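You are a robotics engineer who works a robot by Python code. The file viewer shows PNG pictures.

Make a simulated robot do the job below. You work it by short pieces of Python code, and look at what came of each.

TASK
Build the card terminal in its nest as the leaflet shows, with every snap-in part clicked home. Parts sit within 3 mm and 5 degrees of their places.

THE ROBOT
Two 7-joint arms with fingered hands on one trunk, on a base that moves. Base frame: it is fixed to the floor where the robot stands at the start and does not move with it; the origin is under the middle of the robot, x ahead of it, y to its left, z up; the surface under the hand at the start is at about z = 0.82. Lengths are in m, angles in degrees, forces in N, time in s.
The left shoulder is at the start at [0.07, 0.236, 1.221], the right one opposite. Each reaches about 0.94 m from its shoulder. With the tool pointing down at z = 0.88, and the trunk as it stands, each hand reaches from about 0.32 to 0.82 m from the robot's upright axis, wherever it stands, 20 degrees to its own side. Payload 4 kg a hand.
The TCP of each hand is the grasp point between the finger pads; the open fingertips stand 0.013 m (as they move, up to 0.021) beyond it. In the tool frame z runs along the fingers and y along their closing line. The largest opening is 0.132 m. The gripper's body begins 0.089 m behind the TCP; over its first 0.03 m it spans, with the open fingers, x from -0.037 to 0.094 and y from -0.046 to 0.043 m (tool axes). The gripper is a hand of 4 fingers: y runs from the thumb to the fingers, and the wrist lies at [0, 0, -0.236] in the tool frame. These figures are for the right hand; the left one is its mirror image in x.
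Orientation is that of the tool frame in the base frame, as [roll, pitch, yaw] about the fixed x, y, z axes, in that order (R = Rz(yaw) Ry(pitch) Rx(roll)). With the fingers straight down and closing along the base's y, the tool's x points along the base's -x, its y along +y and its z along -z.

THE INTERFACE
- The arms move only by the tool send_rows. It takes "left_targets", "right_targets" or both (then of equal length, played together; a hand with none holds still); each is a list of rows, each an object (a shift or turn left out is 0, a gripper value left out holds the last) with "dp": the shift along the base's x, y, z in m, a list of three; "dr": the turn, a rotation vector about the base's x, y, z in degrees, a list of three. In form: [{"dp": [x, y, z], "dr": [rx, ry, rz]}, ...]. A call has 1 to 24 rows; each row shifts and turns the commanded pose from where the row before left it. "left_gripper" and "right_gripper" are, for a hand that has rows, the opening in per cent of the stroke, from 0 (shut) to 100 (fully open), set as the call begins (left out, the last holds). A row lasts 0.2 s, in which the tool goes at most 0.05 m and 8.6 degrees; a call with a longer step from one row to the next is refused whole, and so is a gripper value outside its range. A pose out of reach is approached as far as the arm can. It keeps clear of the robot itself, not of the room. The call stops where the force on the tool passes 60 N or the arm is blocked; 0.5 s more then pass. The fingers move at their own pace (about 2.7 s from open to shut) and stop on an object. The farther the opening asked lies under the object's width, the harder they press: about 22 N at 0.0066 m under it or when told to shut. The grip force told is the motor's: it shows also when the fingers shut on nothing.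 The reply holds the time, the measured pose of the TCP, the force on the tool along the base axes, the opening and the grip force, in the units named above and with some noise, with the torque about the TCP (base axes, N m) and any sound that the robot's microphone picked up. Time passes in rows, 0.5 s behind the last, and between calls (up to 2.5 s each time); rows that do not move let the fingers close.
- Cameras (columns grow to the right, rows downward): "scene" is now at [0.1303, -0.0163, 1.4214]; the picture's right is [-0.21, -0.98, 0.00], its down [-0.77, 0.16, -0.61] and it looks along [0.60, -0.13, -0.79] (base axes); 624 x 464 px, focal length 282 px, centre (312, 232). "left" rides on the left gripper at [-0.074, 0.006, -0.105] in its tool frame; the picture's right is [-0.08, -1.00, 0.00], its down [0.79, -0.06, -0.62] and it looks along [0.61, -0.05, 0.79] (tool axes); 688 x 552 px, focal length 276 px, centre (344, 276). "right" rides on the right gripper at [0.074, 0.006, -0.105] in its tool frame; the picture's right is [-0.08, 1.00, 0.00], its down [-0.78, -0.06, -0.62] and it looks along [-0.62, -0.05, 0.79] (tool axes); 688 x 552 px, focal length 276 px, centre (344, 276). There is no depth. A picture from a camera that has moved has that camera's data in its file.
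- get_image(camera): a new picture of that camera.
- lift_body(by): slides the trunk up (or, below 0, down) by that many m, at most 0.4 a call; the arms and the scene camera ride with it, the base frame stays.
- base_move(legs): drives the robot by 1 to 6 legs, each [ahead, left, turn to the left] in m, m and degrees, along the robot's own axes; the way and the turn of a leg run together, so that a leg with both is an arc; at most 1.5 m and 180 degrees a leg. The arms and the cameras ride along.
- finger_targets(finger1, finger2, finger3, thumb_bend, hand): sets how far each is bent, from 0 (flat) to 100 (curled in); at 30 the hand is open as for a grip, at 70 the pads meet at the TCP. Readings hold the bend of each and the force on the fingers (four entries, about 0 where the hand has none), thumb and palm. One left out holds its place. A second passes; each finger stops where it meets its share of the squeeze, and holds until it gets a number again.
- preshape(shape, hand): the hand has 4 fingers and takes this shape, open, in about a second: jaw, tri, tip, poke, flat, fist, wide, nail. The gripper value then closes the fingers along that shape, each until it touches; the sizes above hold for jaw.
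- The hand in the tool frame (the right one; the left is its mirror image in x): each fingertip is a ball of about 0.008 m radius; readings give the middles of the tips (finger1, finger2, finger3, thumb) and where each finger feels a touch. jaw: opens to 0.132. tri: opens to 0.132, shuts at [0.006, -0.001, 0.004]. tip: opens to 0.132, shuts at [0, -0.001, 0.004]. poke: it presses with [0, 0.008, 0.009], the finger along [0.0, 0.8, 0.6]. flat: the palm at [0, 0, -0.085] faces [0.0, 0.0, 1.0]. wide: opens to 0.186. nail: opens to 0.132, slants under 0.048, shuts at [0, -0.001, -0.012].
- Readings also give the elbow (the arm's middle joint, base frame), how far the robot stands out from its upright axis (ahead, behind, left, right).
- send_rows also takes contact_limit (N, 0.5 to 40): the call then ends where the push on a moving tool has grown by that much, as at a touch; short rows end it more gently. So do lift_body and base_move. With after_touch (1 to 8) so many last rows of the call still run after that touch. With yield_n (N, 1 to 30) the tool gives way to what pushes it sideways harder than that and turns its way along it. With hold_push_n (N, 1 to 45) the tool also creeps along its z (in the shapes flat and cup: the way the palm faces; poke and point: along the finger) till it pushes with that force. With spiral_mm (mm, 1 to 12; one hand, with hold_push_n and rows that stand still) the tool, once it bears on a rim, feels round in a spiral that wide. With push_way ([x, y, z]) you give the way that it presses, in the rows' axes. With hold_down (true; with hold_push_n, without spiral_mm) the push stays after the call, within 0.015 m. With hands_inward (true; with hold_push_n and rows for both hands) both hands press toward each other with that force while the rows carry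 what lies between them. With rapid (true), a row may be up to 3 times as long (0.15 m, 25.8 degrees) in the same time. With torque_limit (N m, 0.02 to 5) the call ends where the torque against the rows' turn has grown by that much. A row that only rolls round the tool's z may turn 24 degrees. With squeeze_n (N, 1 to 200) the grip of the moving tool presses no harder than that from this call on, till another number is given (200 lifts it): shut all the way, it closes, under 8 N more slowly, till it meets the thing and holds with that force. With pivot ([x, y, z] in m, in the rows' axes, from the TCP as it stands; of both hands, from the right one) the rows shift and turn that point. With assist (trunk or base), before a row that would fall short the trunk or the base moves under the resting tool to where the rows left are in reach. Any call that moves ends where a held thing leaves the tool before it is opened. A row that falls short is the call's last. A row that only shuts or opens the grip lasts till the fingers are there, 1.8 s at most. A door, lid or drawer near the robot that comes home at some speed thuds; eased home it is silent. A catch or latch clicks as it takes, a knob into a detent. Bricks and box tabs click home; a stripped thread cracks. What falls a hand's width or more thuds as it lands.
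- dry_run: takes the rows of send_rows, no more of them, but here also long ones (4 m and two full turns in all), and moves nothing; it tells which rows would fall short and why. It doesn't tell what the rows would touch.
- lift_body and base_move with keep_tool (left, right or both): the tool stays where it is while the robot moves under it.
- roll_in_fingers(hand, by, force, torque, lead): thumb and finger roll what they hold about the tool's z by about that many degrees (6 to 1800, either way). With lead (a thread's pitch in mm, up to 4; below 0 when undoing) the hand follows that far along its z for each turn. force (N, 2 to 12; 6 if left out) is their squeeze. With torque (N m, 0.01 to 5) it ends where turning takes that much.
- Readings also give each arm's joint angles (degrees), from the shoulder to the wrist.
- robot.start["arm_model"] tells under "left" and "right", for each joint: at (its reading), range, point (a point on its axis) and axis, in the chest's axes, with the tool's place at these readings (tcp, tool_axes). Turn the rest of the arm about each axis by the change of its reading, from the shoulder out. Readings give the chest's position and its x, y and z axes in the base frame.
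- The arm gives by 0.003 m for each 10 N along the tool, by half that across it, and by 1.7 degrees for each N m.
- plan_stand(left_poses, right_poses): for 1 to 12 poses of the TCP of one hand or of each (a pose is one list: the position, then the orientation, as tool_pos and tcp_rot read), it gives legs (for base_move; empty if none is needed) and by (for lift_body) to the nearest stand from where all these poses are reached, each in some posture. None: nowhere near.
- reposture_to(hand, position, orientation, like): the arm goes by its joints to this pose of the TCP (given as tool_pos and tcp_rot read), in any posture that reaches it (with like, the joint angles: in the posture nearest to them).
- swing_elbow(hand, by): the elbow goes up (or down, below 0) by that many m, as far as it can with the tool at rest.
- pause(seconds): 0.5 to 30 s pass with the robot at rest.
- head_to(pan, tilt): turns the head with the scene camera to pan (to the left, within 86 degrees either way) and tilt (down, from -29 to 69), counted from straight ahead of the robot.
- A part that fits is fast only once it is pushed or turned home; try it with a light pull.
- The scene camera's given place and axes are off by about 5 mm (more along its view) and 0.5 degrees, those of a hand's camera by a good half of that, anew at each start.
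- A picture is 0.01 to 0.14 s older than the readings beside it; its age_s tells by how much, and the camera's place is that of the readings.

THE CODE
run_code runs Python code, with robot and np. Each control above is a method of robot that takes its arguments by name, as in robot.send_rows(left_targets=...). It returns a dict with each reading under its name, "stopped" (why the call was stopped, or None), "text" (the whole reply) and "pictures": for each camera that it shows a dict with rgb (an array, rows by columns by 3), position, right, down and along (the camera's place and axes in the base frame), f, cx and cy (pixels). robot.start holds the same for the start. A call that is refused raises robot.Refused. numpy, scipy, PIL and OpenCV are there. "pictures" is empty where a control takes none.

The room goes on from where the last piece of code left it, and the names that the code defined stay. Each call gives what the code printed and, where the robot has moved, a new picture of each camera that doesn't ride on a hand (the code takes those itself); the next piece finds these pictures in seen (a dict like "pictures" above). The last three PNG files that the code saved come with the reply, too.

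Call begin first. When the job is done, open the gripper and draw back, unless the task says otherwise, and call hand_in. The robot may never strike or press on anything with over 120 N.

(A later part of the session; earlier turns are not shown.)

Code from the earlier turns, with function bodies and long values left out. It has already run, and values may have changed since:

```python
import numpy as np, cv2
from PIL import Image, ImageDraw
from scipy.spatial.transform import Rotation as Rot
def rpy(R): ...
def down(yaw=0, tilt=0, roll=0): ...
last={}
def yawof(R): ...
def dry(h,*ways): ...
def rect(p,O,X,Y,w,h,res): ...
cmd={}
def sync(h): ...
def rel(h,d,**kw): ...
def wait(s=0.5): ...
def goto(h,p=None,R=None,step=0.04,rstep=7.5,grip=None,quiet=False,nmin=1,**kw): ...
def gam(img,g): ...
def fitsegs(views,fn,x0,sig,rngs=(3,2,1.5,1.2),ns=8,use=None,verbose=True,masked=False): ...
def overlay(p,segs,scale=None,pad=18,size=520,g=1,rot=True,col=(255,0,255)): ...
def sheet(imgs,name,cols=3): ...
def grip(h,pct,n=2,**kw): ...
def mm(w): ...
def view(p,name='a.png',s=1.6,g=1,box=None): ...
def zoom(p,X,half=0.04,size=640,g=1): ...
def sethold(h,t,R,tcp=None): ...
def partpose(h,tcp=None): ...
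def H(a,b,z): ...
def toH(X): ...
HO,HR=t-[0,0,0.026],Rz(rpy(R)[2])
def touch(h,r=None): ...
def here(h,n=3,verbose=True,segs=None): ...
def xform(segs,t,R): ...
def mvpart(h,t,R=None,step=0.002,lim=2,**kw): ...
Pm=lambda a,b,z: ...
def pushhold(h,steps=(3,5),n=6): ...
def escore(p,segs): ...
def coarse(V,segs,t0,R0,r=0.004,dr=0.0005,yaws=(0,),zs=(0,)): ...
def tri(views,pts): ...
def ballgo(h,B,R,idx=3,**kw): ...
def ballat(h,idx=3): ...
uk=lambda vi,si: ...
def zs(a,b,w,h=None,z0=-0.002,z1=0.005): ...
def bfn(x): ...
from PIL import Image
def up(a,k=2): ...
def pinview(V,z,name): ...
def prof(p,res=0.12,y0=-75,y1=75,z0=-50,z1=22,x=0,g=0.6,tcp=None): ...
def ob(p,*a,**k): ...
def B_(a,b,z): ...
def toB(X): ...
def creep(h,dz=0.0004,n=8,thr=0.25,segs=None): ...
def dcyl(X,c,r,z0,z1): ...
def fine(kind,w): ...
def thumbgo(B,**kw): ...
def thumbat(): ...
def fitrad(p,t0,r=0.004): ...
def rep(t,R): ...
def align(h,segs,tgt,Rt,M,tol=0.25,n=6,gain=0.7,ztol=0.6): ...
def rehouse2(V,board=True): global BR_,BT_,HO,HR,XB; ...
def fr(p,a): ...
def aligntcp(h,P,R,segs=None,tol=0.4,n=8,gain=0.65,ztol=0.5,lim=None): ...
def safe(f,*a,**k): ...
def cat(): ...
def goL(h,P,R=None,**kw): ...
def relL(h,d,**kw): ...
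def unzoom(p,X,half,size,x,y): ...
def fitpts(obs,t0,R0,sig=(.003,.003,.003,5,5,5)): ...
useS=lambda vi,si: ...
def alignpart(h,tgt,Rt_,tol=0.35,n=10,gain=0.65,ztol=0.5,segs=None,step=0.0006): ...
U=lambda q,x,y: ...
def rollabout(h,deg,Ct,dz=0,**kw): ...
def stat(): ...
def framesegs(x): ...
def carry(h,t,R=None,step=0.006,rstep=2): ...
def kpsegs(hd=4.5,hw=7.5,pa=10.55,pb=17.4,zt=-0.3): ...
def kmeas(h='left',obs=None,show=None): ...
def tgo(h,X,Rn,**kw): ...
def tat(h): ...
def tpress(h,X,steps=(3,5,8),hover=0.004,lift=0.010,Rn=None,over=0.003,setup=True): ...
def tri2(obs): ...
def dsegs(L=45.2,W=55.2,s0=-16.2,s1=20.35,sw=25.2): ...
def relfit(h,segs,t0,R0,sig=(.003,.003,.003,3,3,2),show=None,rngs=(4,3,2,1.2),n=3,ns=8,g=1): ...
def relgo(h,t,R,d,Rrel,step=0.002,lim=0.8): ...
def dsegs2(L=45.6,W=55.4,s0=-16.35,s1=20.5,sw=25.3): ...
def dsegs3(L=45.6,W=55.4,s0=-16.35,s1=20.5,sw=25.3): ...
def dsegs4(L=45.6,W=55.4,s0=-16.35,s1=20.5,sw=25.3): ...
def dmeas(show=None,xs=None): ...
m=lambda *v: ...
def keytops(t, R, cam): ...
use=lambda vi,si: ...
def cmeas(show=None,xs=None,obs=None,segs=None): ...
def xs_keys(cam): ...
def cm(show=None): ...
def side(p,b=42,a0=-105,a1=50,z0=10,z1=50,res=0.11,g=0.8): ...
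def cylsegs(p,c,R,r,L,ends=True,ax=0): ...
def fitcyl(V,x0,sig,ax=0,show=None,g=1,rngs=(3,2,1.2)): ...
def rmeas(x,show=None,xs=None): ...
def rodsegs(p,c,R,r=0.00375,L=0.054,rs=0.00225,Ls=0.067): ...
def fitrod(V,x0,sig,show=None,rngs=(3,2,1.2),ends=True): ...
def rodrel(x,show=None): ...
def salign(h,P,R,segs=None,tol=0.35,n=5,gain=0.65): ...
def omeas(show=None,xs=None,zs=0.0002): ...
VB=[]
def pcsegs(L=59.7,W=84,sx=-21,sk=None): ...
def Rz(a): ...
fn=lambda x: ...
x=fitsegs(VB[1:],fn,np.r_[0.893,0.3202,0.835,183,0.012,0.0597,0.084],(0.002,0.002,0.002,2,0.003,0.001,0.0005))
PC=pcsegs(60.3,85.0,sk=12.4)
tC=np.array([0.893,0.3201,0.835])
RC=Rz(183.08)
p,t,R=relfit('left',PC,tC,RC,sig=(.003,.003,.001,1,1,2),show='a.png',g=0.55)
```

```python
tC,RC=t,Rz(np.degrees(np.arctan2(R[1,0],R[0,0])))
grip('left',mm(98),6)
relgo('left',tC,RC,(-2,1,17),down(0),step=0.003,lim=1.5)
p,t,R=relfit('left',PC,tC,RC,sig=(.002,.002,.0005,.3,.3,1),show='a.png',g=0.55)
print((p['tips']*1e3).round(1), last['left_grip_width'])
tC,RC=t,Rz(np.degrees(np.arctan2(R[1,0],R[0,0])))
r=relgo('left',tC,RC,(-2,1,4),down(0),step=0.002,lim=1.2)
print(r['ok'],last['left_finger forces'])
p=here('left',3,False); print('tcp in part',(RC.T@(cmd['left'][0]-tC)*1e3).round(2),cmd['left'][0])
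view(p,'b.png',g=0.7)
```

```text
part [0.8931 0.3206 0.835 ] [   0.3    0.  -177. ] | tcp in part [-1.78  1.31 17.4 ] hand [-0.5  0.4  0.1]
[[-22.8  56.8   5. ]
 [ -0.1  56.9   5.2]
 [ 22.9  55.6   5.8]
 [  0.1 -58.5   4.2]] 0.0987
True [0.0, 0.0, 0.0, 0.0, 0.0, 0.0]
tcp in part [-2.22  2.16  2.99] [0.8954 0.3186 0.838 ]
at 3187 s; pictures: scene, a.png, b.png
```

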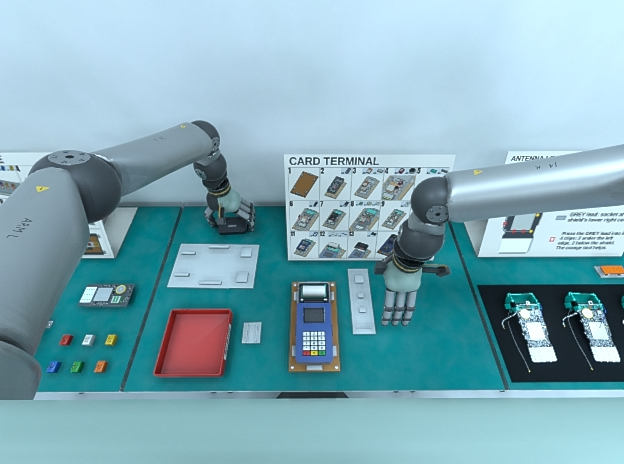

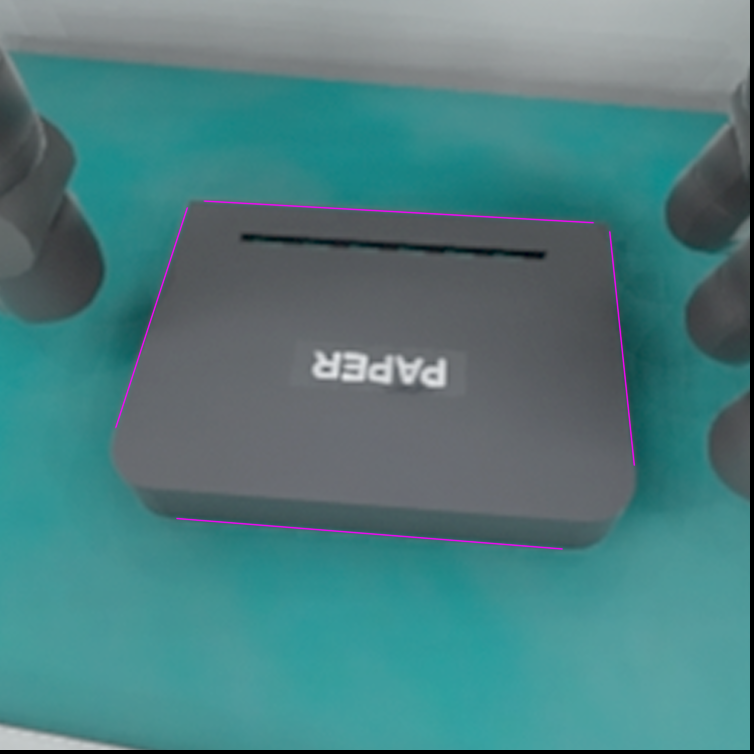

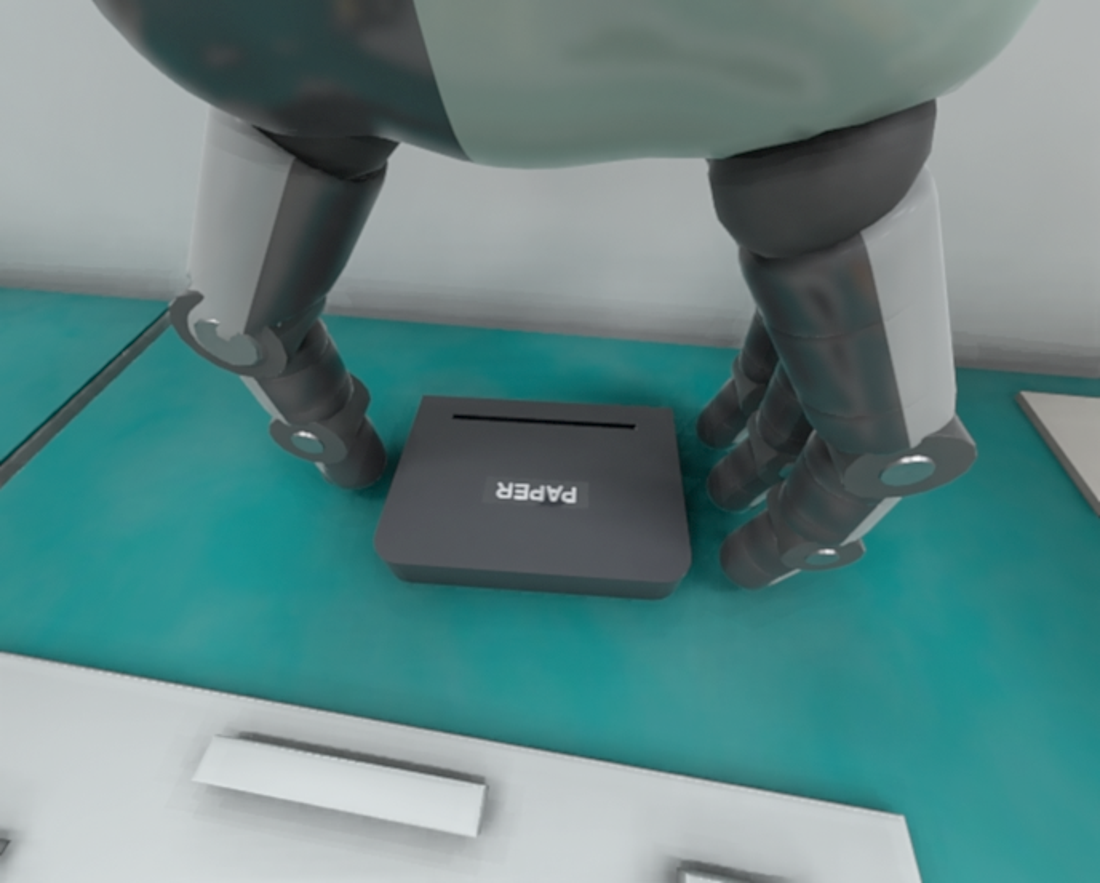

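```python
p,t,R=relfit('left',PC,tC,RC,sig=(.002,.002,.0005,.3,.3,1))
tC,RC=t,Rz(np.degrees(np.arctan2(R[1,0],R[0,0])))
r=goto('left',tC+RC@m(-2,1,-5),RC@down(0),step=0.0007,quiet=True,contact_limit=1.0)
print(r['ok'],last['left_finger forces']); touch('left',r); sync('left')
p,t,R=relfit('left',PC,tC,RC,sig=(.002,.002,.001,.3,.3,1))
print(cmd['left'][0], last['left_finger forces'])
```

```text
part [0.8927 0.3198 0.8345] [   0.5    0.  -177. ] | tcp in part [-2.61  1.42  3.43] hand [-0.2 -0.1 -0.3]
   >> stopped in row 11 (left hand): the force on the tool changed by as much as was asked; the commanded pose now lies on the row's line, as far along as the tool got
False [0.1, 0.6, 0.2, 0.0, 0.1, 0.0]
    ['left_touch: [-, [0.0029, 0.0614, 0.0141], -, -]']
   part [0.8929 0.3206 0.8354] [   0.4    0.1 -177. ] | tcp in part [-2.28  0.92 -1.64] hand [-0.1 -0.2 -0.3]
[0.8953 0.3198 0.8338] [0.0, 0.6, 0.2, 0.1, 0.1, 0.1]
at 3191 s; pictures: scene
```

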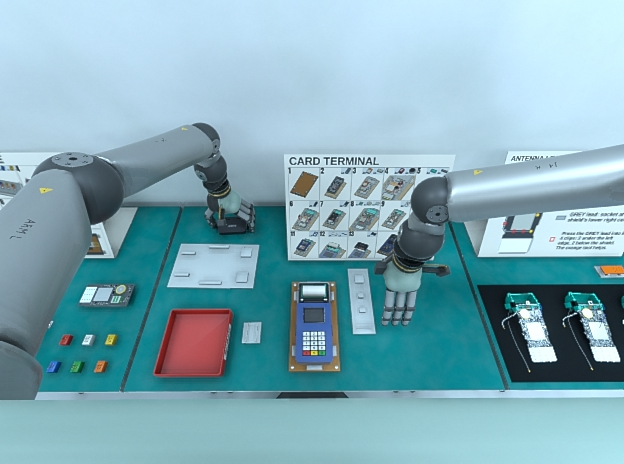

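```python
rel('left',[0,0,0.0013],step=0.001); wait(0.5)
print(last['left_finger forces'])
r=grip('left',mm(70),12,squeeze_n=7)
print(r['text'][-900:])
```

```text
left t=3191.7 pos [0.8942 0.3185 0.834 ] rot [   0.3   -0.1 -177.3] F [-1.2  0.4  0. ] w 0.0981 gf 0.0 stop None
[0.1, 0.0, 0.1, 0.0, 0.1, 0.1]
 0.8951]
right_tcp_rot: [179.5, 0.0, -101.9]
right_wrist_force: [0.5, -0.2, -0.9]
right_mean force: [0.02, 0.04, -0.06]
right_wrist_torque: [0.01, 0.01, 0.02]
right_grip_width: 0.1316
right_gripper_force: 0.1
right_shape: jaw
right_bend: [30.0, 30.0, 30.0, 30.0]
right_finger forces: [0.0, 0.0, 0.0, 0.0, 0.1, 0.1]
right_fingertips: [[0.0235, 0.0744, 0.0043], [-0.0002, 0.0739, 0.005], [-0.0232, 0.074, 0.0053], [0.0002, -0.0762, 0.0037]]
right_joint angles: [91.8, 39.4, -120.5, 119.5, -63.3, -12.4, -13.3]
right_elbow: [0.5108, -0.4773, 1.3423]
left joints allow a turn about the tool's z of: [230.0, -350.0]
trunk travel left (down, up): [-0.827, 0.113]
robot x, y, heading: [0.2505, 0.0203, -11.8]
stands out: [0.704, 0.288, 0.399, 0.514]
chest position: [0.2593, 0.0198, 1.3472]
chest axes: [[0.9778, -0.2093, -0.0041], [0.2093, 0.9779, 0.0001], [0.004, -0.001, 1.0]]
head pan, tilt: [0.0, 55.0]
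at 3195 s; pictures: scene
```

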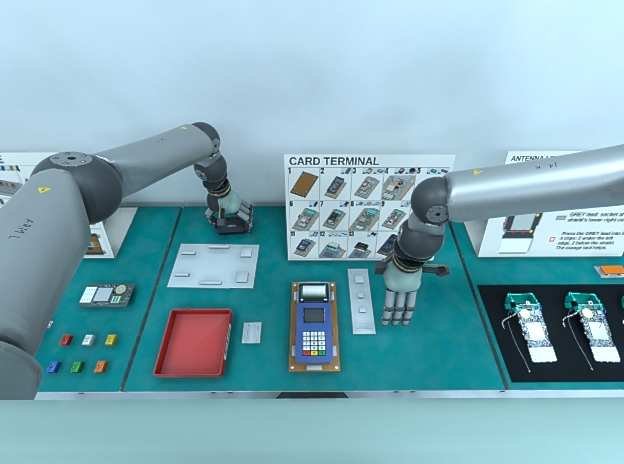

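```python
for k in ['left_grip_width','left_gripper_force','left_finger forces','left_fingertips','left_touch','left_mean force']: print(k,last[k])
p,t,R=relfit('left',PC,tC,RC,sig=(.002,.002,.001,1,1,1),show='a.png',g=0.55)
view(p,'b.png',g=0.7)
```

```text
left_grip_width 0.0774
left_gripper_force 7.0
left_finger forces [2.5, 2.0, 2.7, 0.1, 7.2, 0.0]
left_fingertips [[-0.023, 0.0451, 0.0053], [0.0, 0.0453, 0.0054], [0.0238, 0.045, 0.0053], [0.0003, -0.052, 0.0045]]
left_touch [[-0.0232, 0.0396, 0.0056], [-0.0004, 0.039, 0.0059], [0.0233, 0.0384, 0.0052], [0.0003, -0.0455, 0.0024]]
left_mean force [-0.03, -0.03, 0.14]
   part [0.8929 0.3217 0.8363] [   1.3    0.3 -177. ] | tcp in part [-2.18  3.14 -0.48] hand [-1.  -0.4 -0.3]
at 3196 s; pictures: scene, a.png, b.png
```

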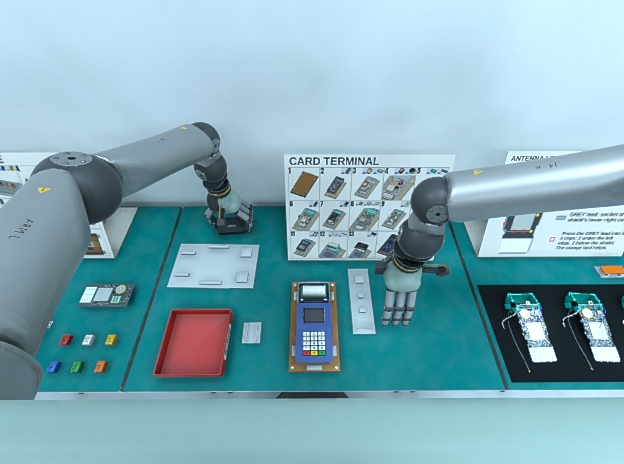

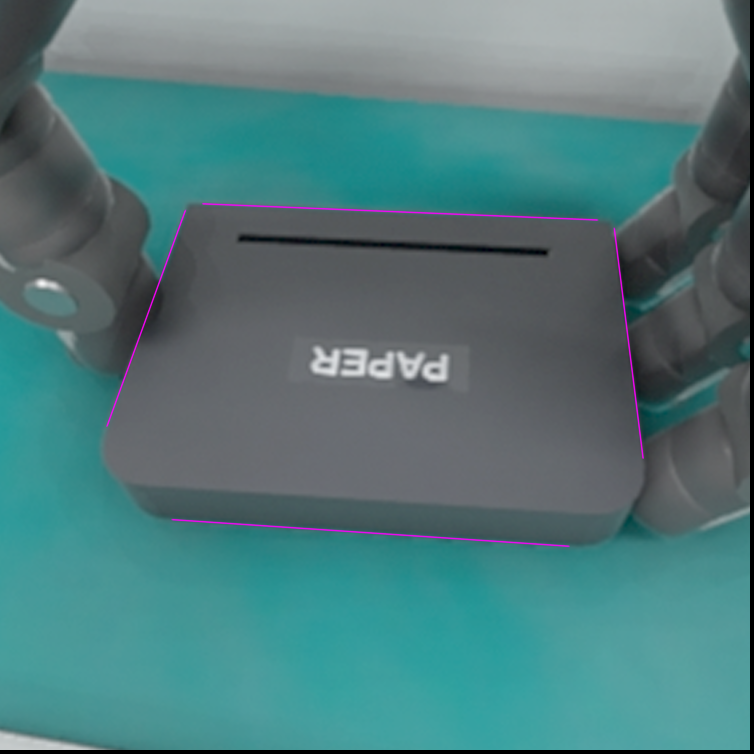

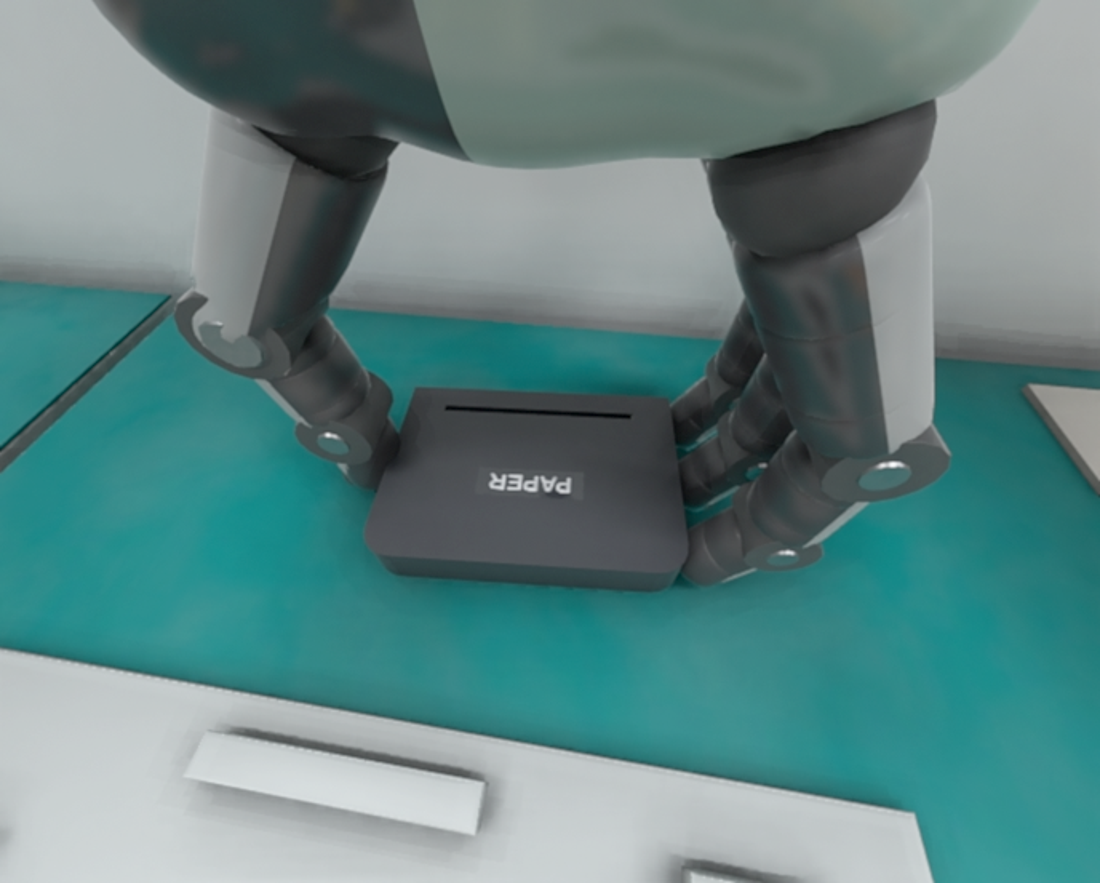

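```python
rel('left',[0,0,0.005],step=0.001); wait(0.5)
p,t,R=relfit('left',PC,t+[0,0,0.005],R,sig=(.002,.002,.002,2,2,1))
for d in ([0.004,0,0],[-0.008,0,0.002],[0.004,0,-0.002],[0,0.004,0.003],[0,-0.004,-0.003]):
    rel('left',d,step=0.008,quiet=True)
wait(0.6)
p,t,R=relfit('left',PC,t,R,sig=(.002,.002,.002,2,2,1),show='a.png',g=0.55)
for k in ['left_grip_width','left_finger forces','left_touch','left_mean force']: print(k,last[k])
```

```text
left t=3197.4 pos [0.8949 0.3172 0.8408] rot [   0.3   -0.1 -177.3] F [-0.5  0.6  0.1] w 0.0774 gf 7.7 stop None
   part [0.8916 0.32   0.8412] [   1.7    1.7 -177.6] | tcp in part [-3.18  3.06 -0.81] hand [-1.4 -1.8  0.3]
   part [0.8906 0.32   0.841 ] [   0.9    1.6 -176.8] | tcp in part [-3.39 -0.51 -1.06] hand [-0.5 -1.7 -0.5]
left_grip_width 0.0774
left_finger forces [2.4, 2.0, 2.6, 0.1, 7.2, 0.1]
left_touch [[-0.0234, 0.0387, 0.0053], [0.0, 0.0392, 0.0063], [0.0232, 0.0375, 0.0056], [0.0001, -0.0454, 0.0013]]
left_mean force [-0.16, -0.3, 0.21]
at 3203 s; pictures: scene, a.png
```

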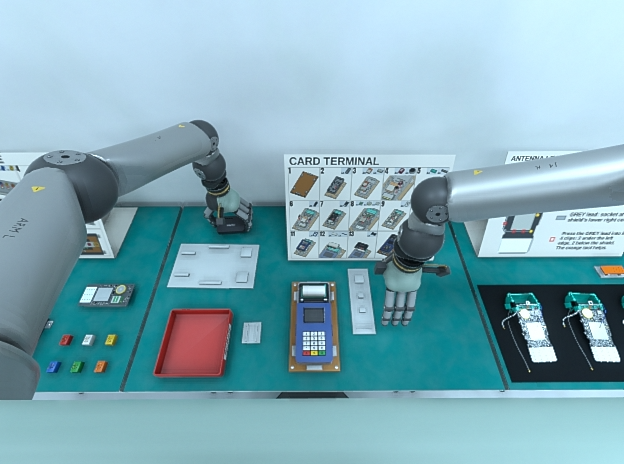

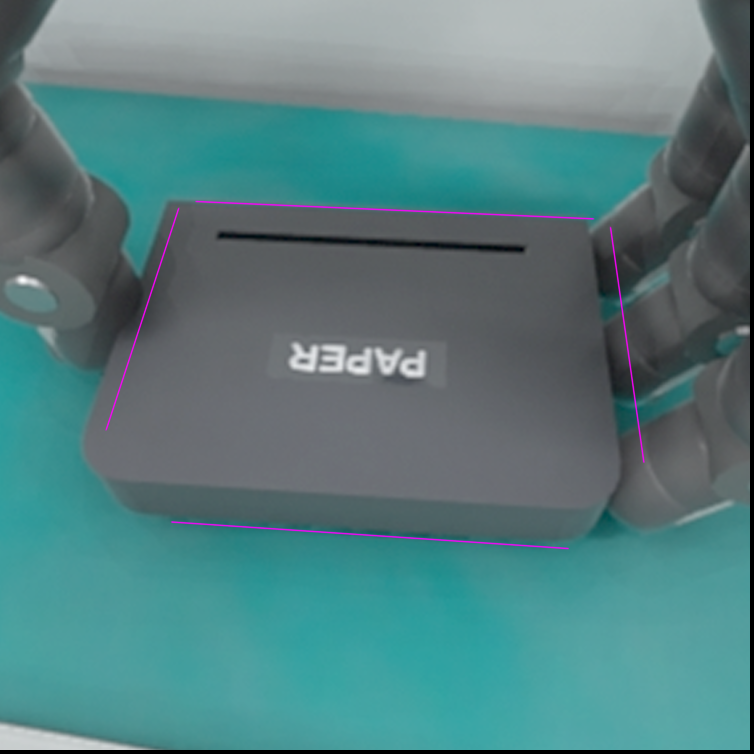

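```python
def inhand(h,segs,d0,Rr0,sig=(.001,.001,.001,1.5,1.5,1),show=None,g=0.55,rngs=(3,2,1.2),loc=None):
    p=here(h,3,False,loc)
    P,Rt=cmd[h]
    R0=Rt@Rr0.T; t0=P-R0@(np.array(d0)/1000)
    fn=lambda x:xform(segs,x[:3],Rot.from_rotvec(x[3:],degrees=True).as_matrix()@R0)
    x=fitsegs([p],fn,np.r_[t0,0,0,0],sig,verbose=False,rngs=rngs,ns=10)
    t=x[:3];R=Rot.from_rotvec(x[3:],degrees=True).as_matrix()@R0
    d=R.T@(P-t)*1e3; Rr=R.T@Rt
    print('   part',t.round(4),rpy(R).round(1),'| tcp in part',d.round(2),'hand',np.round(yawof(Rr),1),'ff',last[h+'_finger forces'])
    if show: sheet([overlay(p,fn(x),size=750,pad=40,g=g)],show)
    return p,t,R,d,Rr
p,t,R,dH,RH=inhand('left',PC,(-2.5,3.1,-0.6),down(0),show='a.png')
sethold('left',t,R)
print(partpose('left'))
```

```text
part [0.8905 0.3235 0.8408] [   1.7    1.5 -177.5] | tcp in part [-3.31  2.96 -1.  ] hand [-1.4 -1.6  0.3] ff [2.5, 2.0, 2.7, 0.0, 7.2, 0.1]
(array([0.8905, 0.3235, 0.8408]), array([[-0.9987,  0.0426, -0.0281],
       [-0.0434, -0.9987,  0.0278],
       [-0.0268,  0.029 ,  0.9992]]))
at 3203 s; pictures: scene, a.png
```

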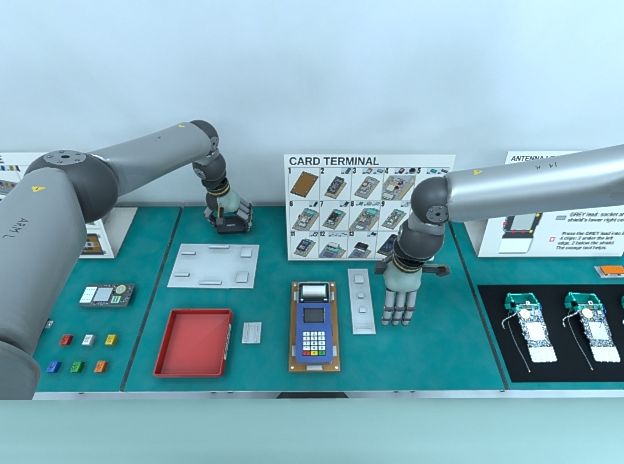

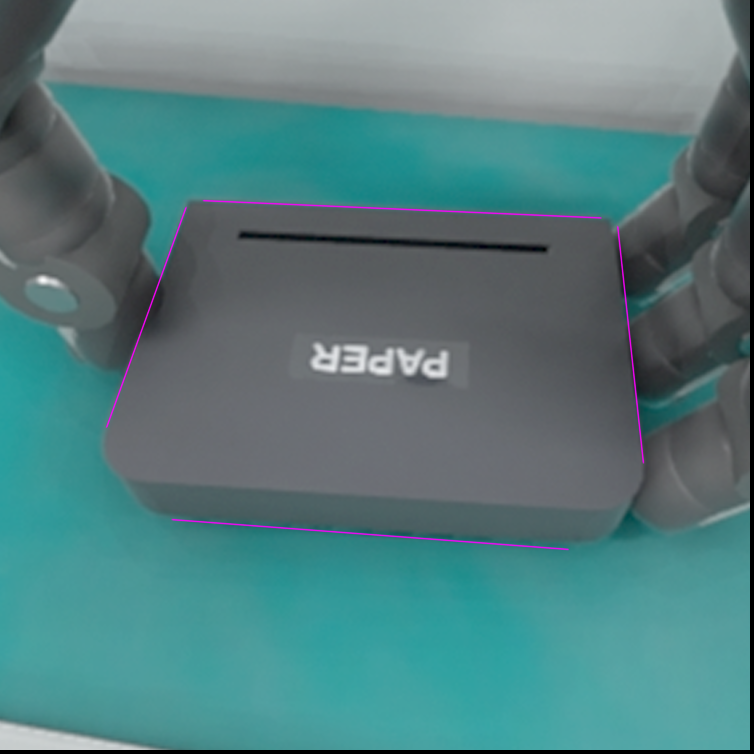

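```python
carry('left',np.array([0.89,0.323,0.875]),Rz(183),step=0.005)
carry('left',np.array([0.70,0.30,0.878]),Rz(180),step=0.010)
print(last['left_finger forces'],last['left_touch'])
carry('left',np.array([0.69,0.29,0.878]),Rz(90),step=0.008,rstep=4)
print(last['left_finger forces'],last['left_touch'],last['left_joint angles'])
carry('left',np.array([0.67,0.27,0.88]),Rz(0),step=0.008,rstep=4)
print(last['left_finger forces'],last['left_touch'],last['left_joint angles'])
wait(0.5)
p,t,R,dH,RH=inhand('left',PC,dH,RH,show='a.png')
view(p,'b.png',g=0.7)
```

```text
[2.3, 2.0, 2.7, 0.0, 7.0, 0.0] [[-0.0235, 0.0383, 0.0043], [0.0004, 0.0398, 0.0064], [0.0236, 0.038, 0.0051], [0.0003, -0.0449, 0.0021]]
[2.5, 2.0, 2.8, 0.0, 7.2, 0.0] [[-0.0232, 0.0397, 0.0045], [0.0001, 0.0391, 0.0065], [0.0232, 0.038, 0.0055], [0.0001, -0.0445, 0.0022]] [87.5, 41.3, -116.0, 111.9, -65.6, -14.3, -20.7]
[2.3, 2.0, 2.6, 0.1, 7.1, 0.0] [[-0.0228, 0.0386, 0.005], [0.0, 0.0393, 0.0059], [0.0234, 0.0379, 0.0049], [-0.0004, -0.045, 0.0018]] [94.9, 40.0, -126.4, 116.8, -55.9, -11.7, -107.4]
   part [0.6729 0.2667 0.8797] [ 0.9  3.1 -1.1] | tcp in part [-2.65  4.69  1.08] hand [-2.9 -4.3  1.9] ff [2.4, 2.0, 2.6, 0.0, 7.0, 0.0]
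at 3221 s; pictures: scene, a.png, b.png
```

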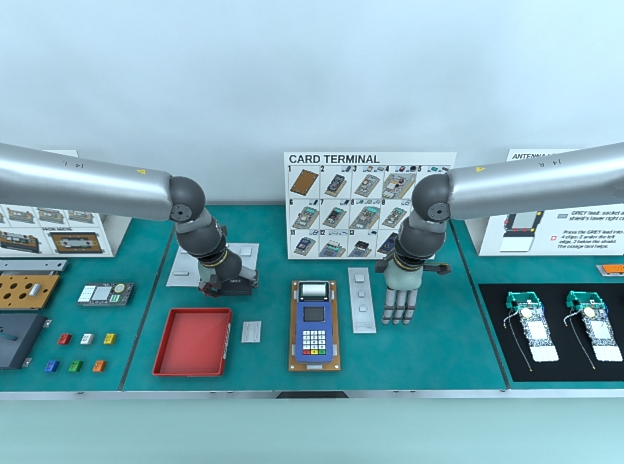

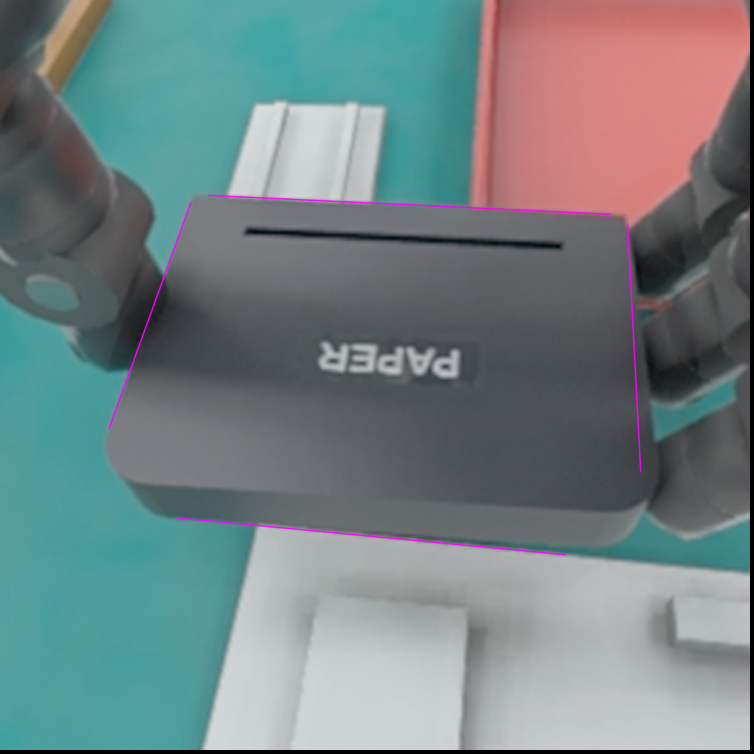

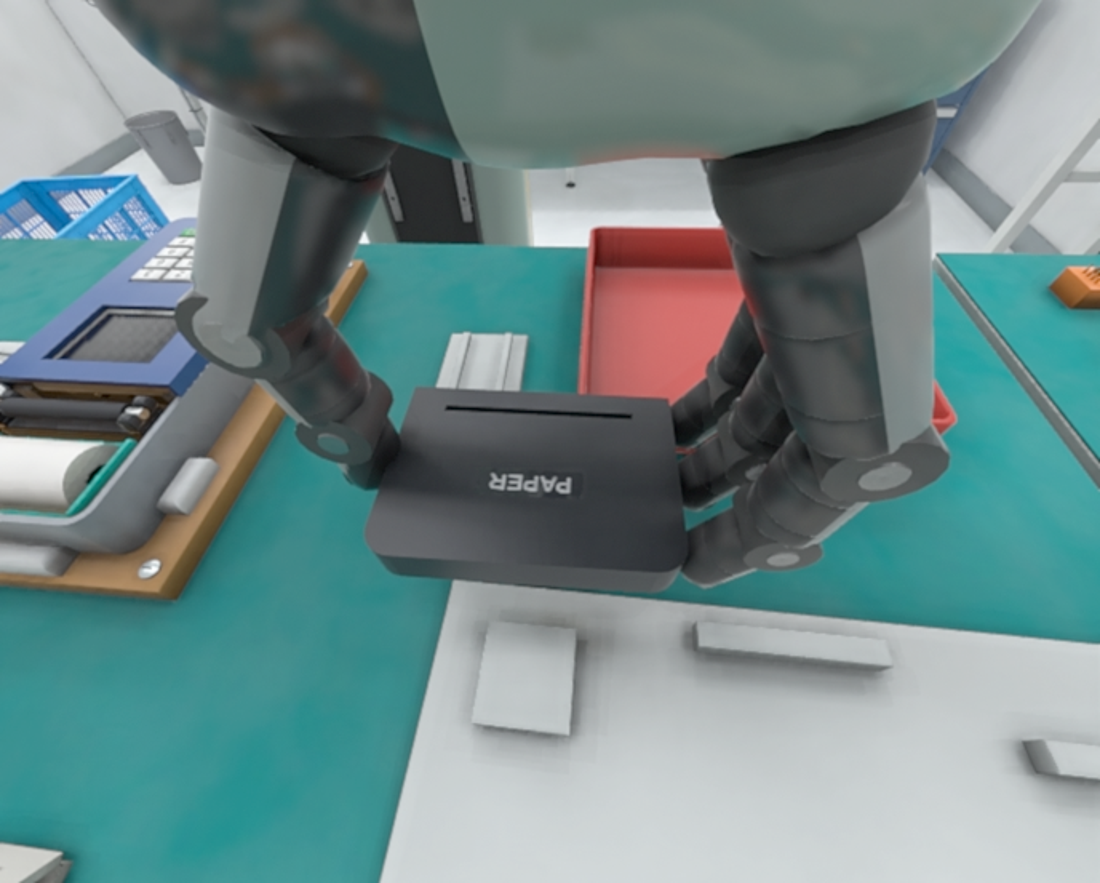

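```python
dH=np.array([-2.3,3.1,-0.6]); RH=Rot.from_euler('xyz',[-1.0,-0.4,-0.2],degrees=True).as_matrix()@down(0)
print(yawof(RH))
def holdfrom(d,Rr):
    P,Rt=cmd['left']; R0=Rt@Rr.T; t0=P-R0@(np.array(d)/1000); sethold('left',t0,R0); return t0,R0
print(holdfrom(dH,RH))
carry('left',H(68.2,150,66),HR,step=0.008)
carry('left',H(68.2,0,66),HR,step=0.008); wait(0.6)
print(last['left_finger forces'],last['left_joint angles'])
pl=here('left',3,True); pr=here('right',3,True)
view(pl,'a.png',g=0.7); view(pr,'b.png',g=0.7)
```

```text
[-1.  -0.4 -0.2]
(array([0.6728, 0.2683, 0.8817]), array([[ 0.9997, -0.0158, -0.0159],
       [ 0.0161,  0.9997,  0.0156],
       [ 0.0157, -0.0159,  0.9998]]))
[2.5, 2.1, 2.8, 0.0, 7.1, 0.1] [90.3, 8.6, -115.8, 105.8, -64.2, -7.5, -84.7]
left loc: pts 4/6 edges 43 corr [-0.3 -0.8 -0.4] sd [0.12 0.15 0.21] tcp [0.6521 0.0727 0.8942] [-0.9  -0.7  -0.38]
right loc: pts 102/134 edges 47 corr [0.5 0.5 0.1] sd [0.14 0.11 0.13] tcp [ 0.6451 -0.1161  0.8953] [ 0.52 -0.13 90.06]
at 3230 s; pictures: scene, a.png, b.png
```

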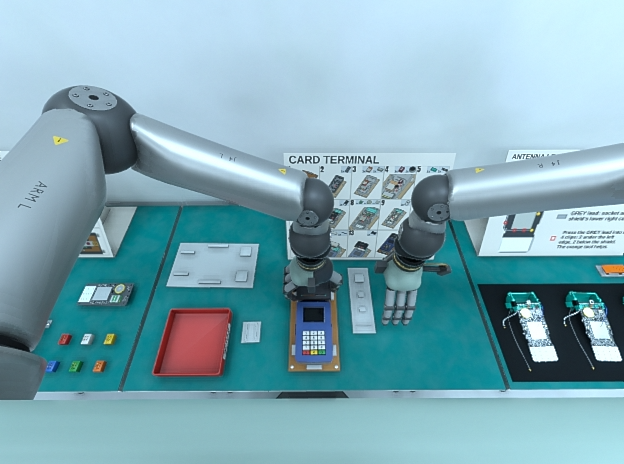

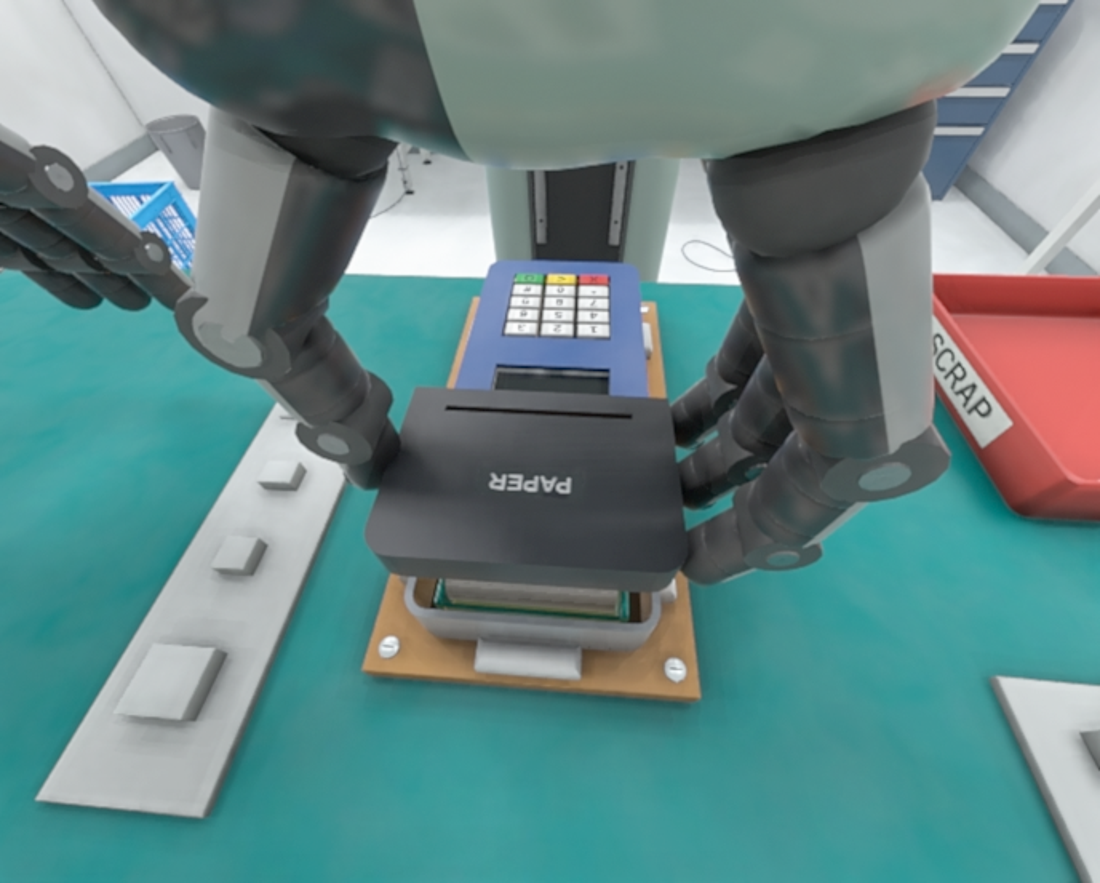

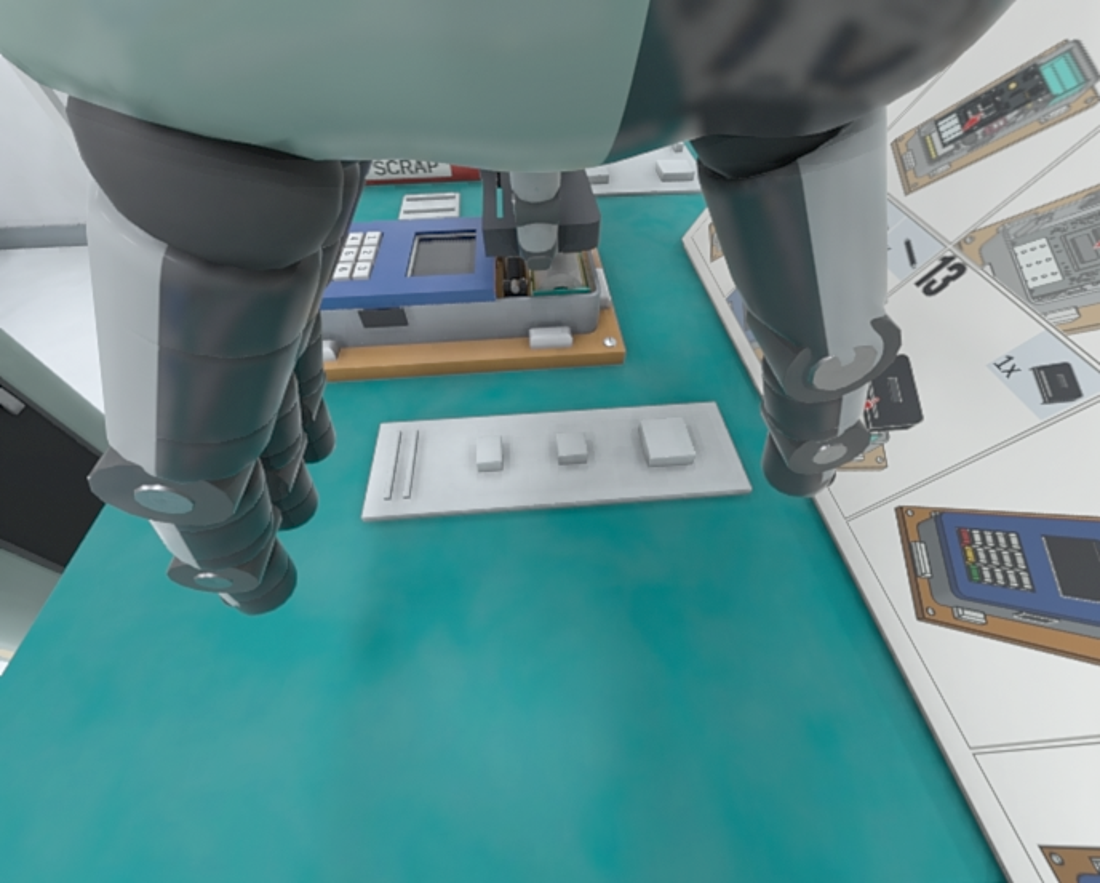

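```python
for a in [(90,15,0),(90,0,15),(90,-15,0),(90,0,-15)]: print(a,down(*a)[:,2].round(2))
Robs=Rot.from_euler('x',18,degrees=True).as_matrix()@down(90)
print(Robs[:,2].round(2))
print(dry('right',((0.648,-0.085,0.885),Robs))['text'][:200])
```

```text
(90, 15, 0) [ 0.    0.26 -0.97]
(90, 0, 15) [-0.26  0.   -0.97]
(90, -15, 0) [-0.   -0.26 -0.97]
(90, 0, -15) [ 0.26 -0.   -0.97]
[ 0.    0.31 -0.95]
every row is in reach
right fingertips at the last pose, as now bent (base frame): [[0.54, -0.22, 0.874], [0.545, -0.199, 0.881], [0.55, -0.178, 0.888], [0.692, -0.231, 0.882]]
every row is in reach
right fingertips at the last pose, as now bent (base frame): [[0.54, -0.22, 0.874], [0.545, -0.199, 0.881], [0.55, -0.178, 0.888], [0.692, -0.231, 0.882]]
at 3230 s; pictures: scene
```

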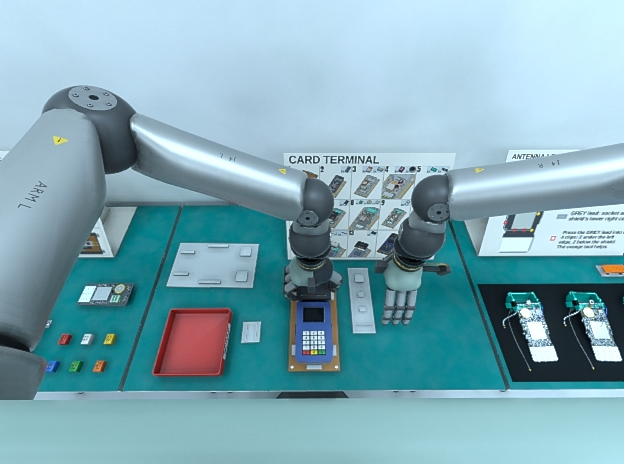

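```python
r=goto('right',np.array([0.648,-0.075,0.882]),down(90,18),step=0.01,rstep=3,quiet=True,contact_limit=2); print(r['ok']); wait(0.6)
pr=here('right',4,True); pl=here('left',4,True)
view(pr,'b.png',g=0.7)
t,R=partpose('left'); print(toH(t).round(1),rpy(HR.T@R).round(1))
def sideR(p,b=-42,a0=20,a1=110,z0=10,z1=75,res=0.1,g=0.6):
    img=rect(p,H(a0,b,z1),HR[:,0],-HR[:,2],(a1-a0)/1000,(z1-z0)/1000,res/1000); img=gam(img,g).copy()
    im=Image.fromarray(img); d=ImageDraw.Draw(im)
    for a in range(int(np.ceil(a0/10)*10),a1,10):
        x=(a-a0)/res; d.text((x-8,2),str(a),fill=(255,255,0))
        for z in range(int(np.ceil(z0/5)*5),z1,5): d.ellipse([x-1,(z1-z)/res-1,x+1,(z1-z)/res+1],fill=(255,0,255))
    for z in range(int(np.ceil(z0/5)*5),z1,5): d.text((2,(z1-z)/res-5),str(z),fill=(255,255,0))
    return np.array(im)
sheet([sideR(pr)],'a.png')
```

```text
True
right loc: pts 122/149 edges 54 corr [ 0.  -0.4 -0.8] sd [0.13 0.11 0.12] tcp [ 0.6477 -0.0734  0.8825] [  0.33 -17.86  90.04]
left loc: pts 3/6 edges 38 corr [ 0.3 -1.4 -0.4] sd [0.11 0.15 0.22] tcp [0.6521 0.0723 0.8947] [-0.81 -0.7  -0.38]
[65.1 -0.7 66. ] [ 0.2 -0.3 -0.1]
at 3234 s; pictures: scene, b.png, a.png
```

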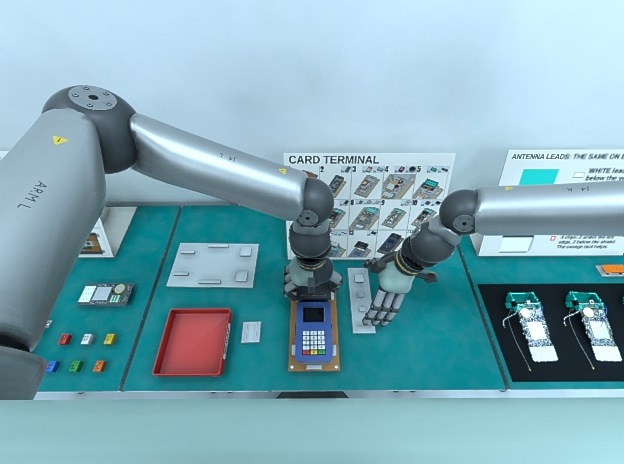

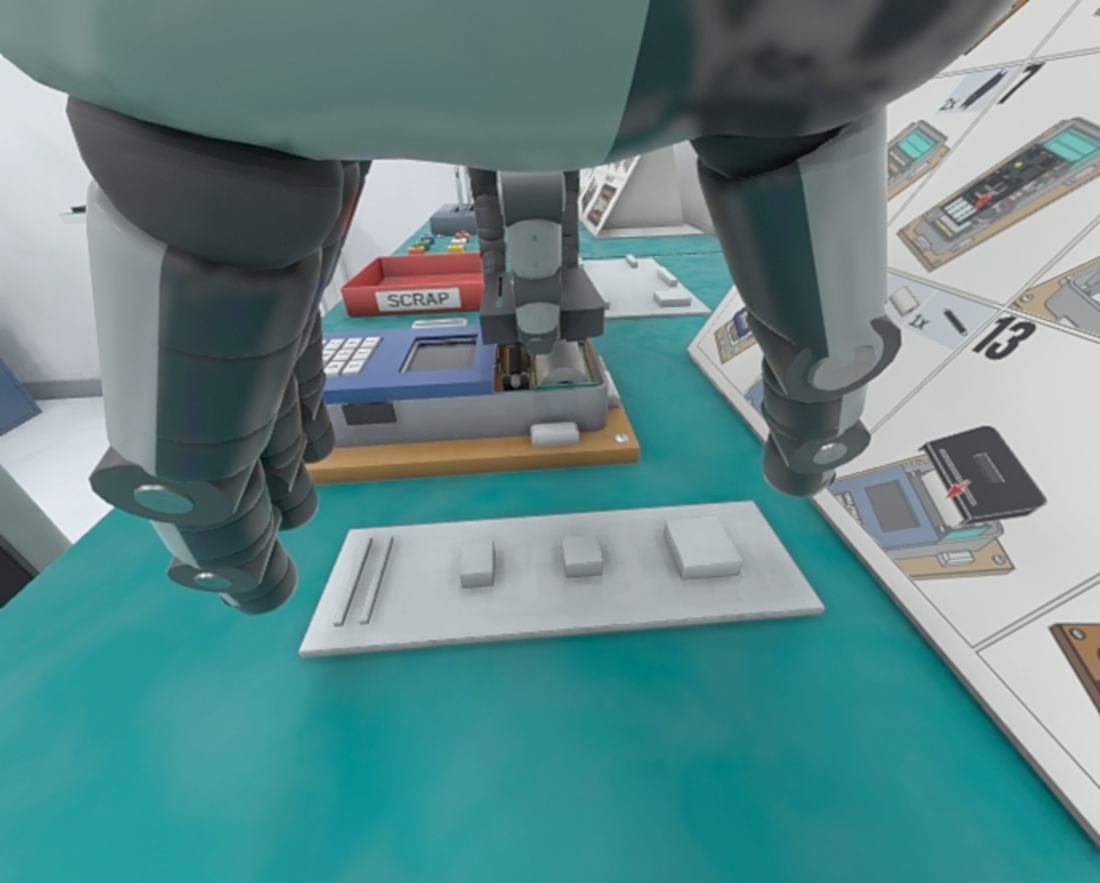

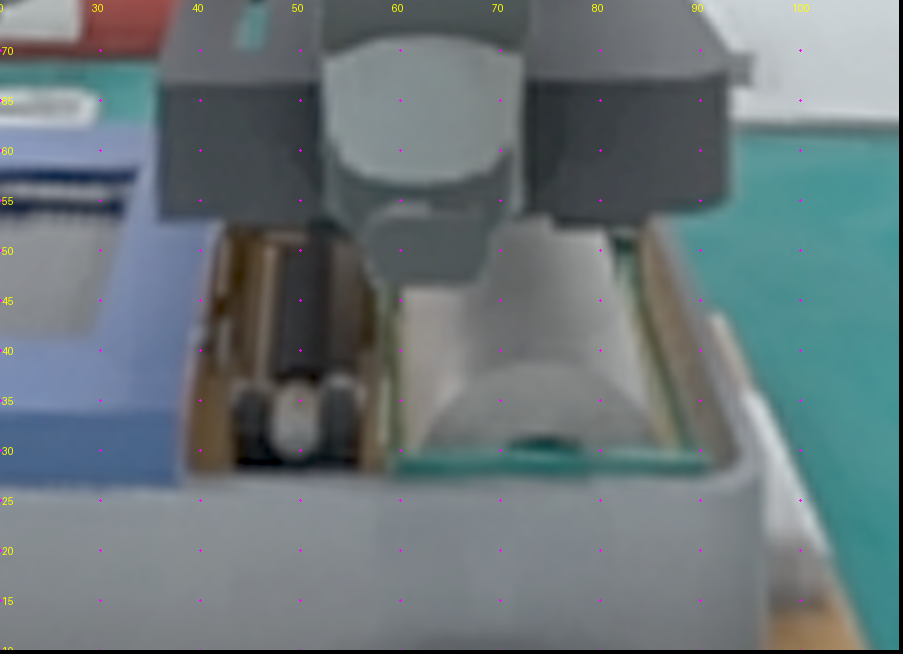

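```python
mvpart('left',H(68.3,0,56),HR,step=0.002,lim=1.5)
mvpart('left',H(68.3,0,50),HR,step=0.0015,lim=1.5); wait(0.6)
pr=here('right',4,True); pl=here('left',4,True)
t,R=partpose('left'); print(toH(t).round(1),rpy(HR.T@R).round(1),last['left_finger forces'])
def endv(p,a=98,b0=-55,b1=55,z0=5,z1=60,res=0.12,g=0.6):
    img=rect(p,H(a,b0,z1),HR[:,1],-HR[:,2],(b1-b0)/1000,(z1-z0)/1000,res/1000); img=gam(img,g).copy()
    im=Image.fromarray(img); d=ImageDraw.Draw(im)
    for b in range(int(np.ceil(b0/10)*10),b1,10):
        x=(b-b0)/res; d.text((x-8,2),str(b),fill=(255,255,0))
        for z in range(int(np.ceil(z0/5)*5),z1,5): d.ellipse([x-1,(z1-z)/res-1,x+1,(z1-z)/res+1],fill=(255,0,255))
    for z in range(int(np.ceil(z0/5)*5),z1,5): d.text((2,(z1-z)/res-5),str(z),fill=(255,255,0))
    return np.array(im)
sheet([sideR(pr,z1=60),endv(pl,z1=80,z0=0)],'a.png',cols=1)
sheet([zoom(pl,H(70,0,35),half=0.06,size=900,g=0.6)],'b.png')
```

```text
right loc: pts 128/159 edges 41 corr [ 0.1 -0.4 -0.8] sd [0.13 0.12 0.13] tcp [ 0.6477 -0.0734  0.8825] [  0.33 -17.85  90.04]
left loc: pts 2/6 edges 41 corr [-1.  -0.6 -0.8] sd [0.11 0.15 0.22] tcp [0.6548 0.073  0.8789] [-0.71 -0.12 -0.3 ]
[67.9  0.1 50.2] [0.3 0.3 0. ] [2.3, 2.0, 2.7, 0.0, 7.1, 0.0]
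at 3239 s; pictures: scene, a.png, b.png
```

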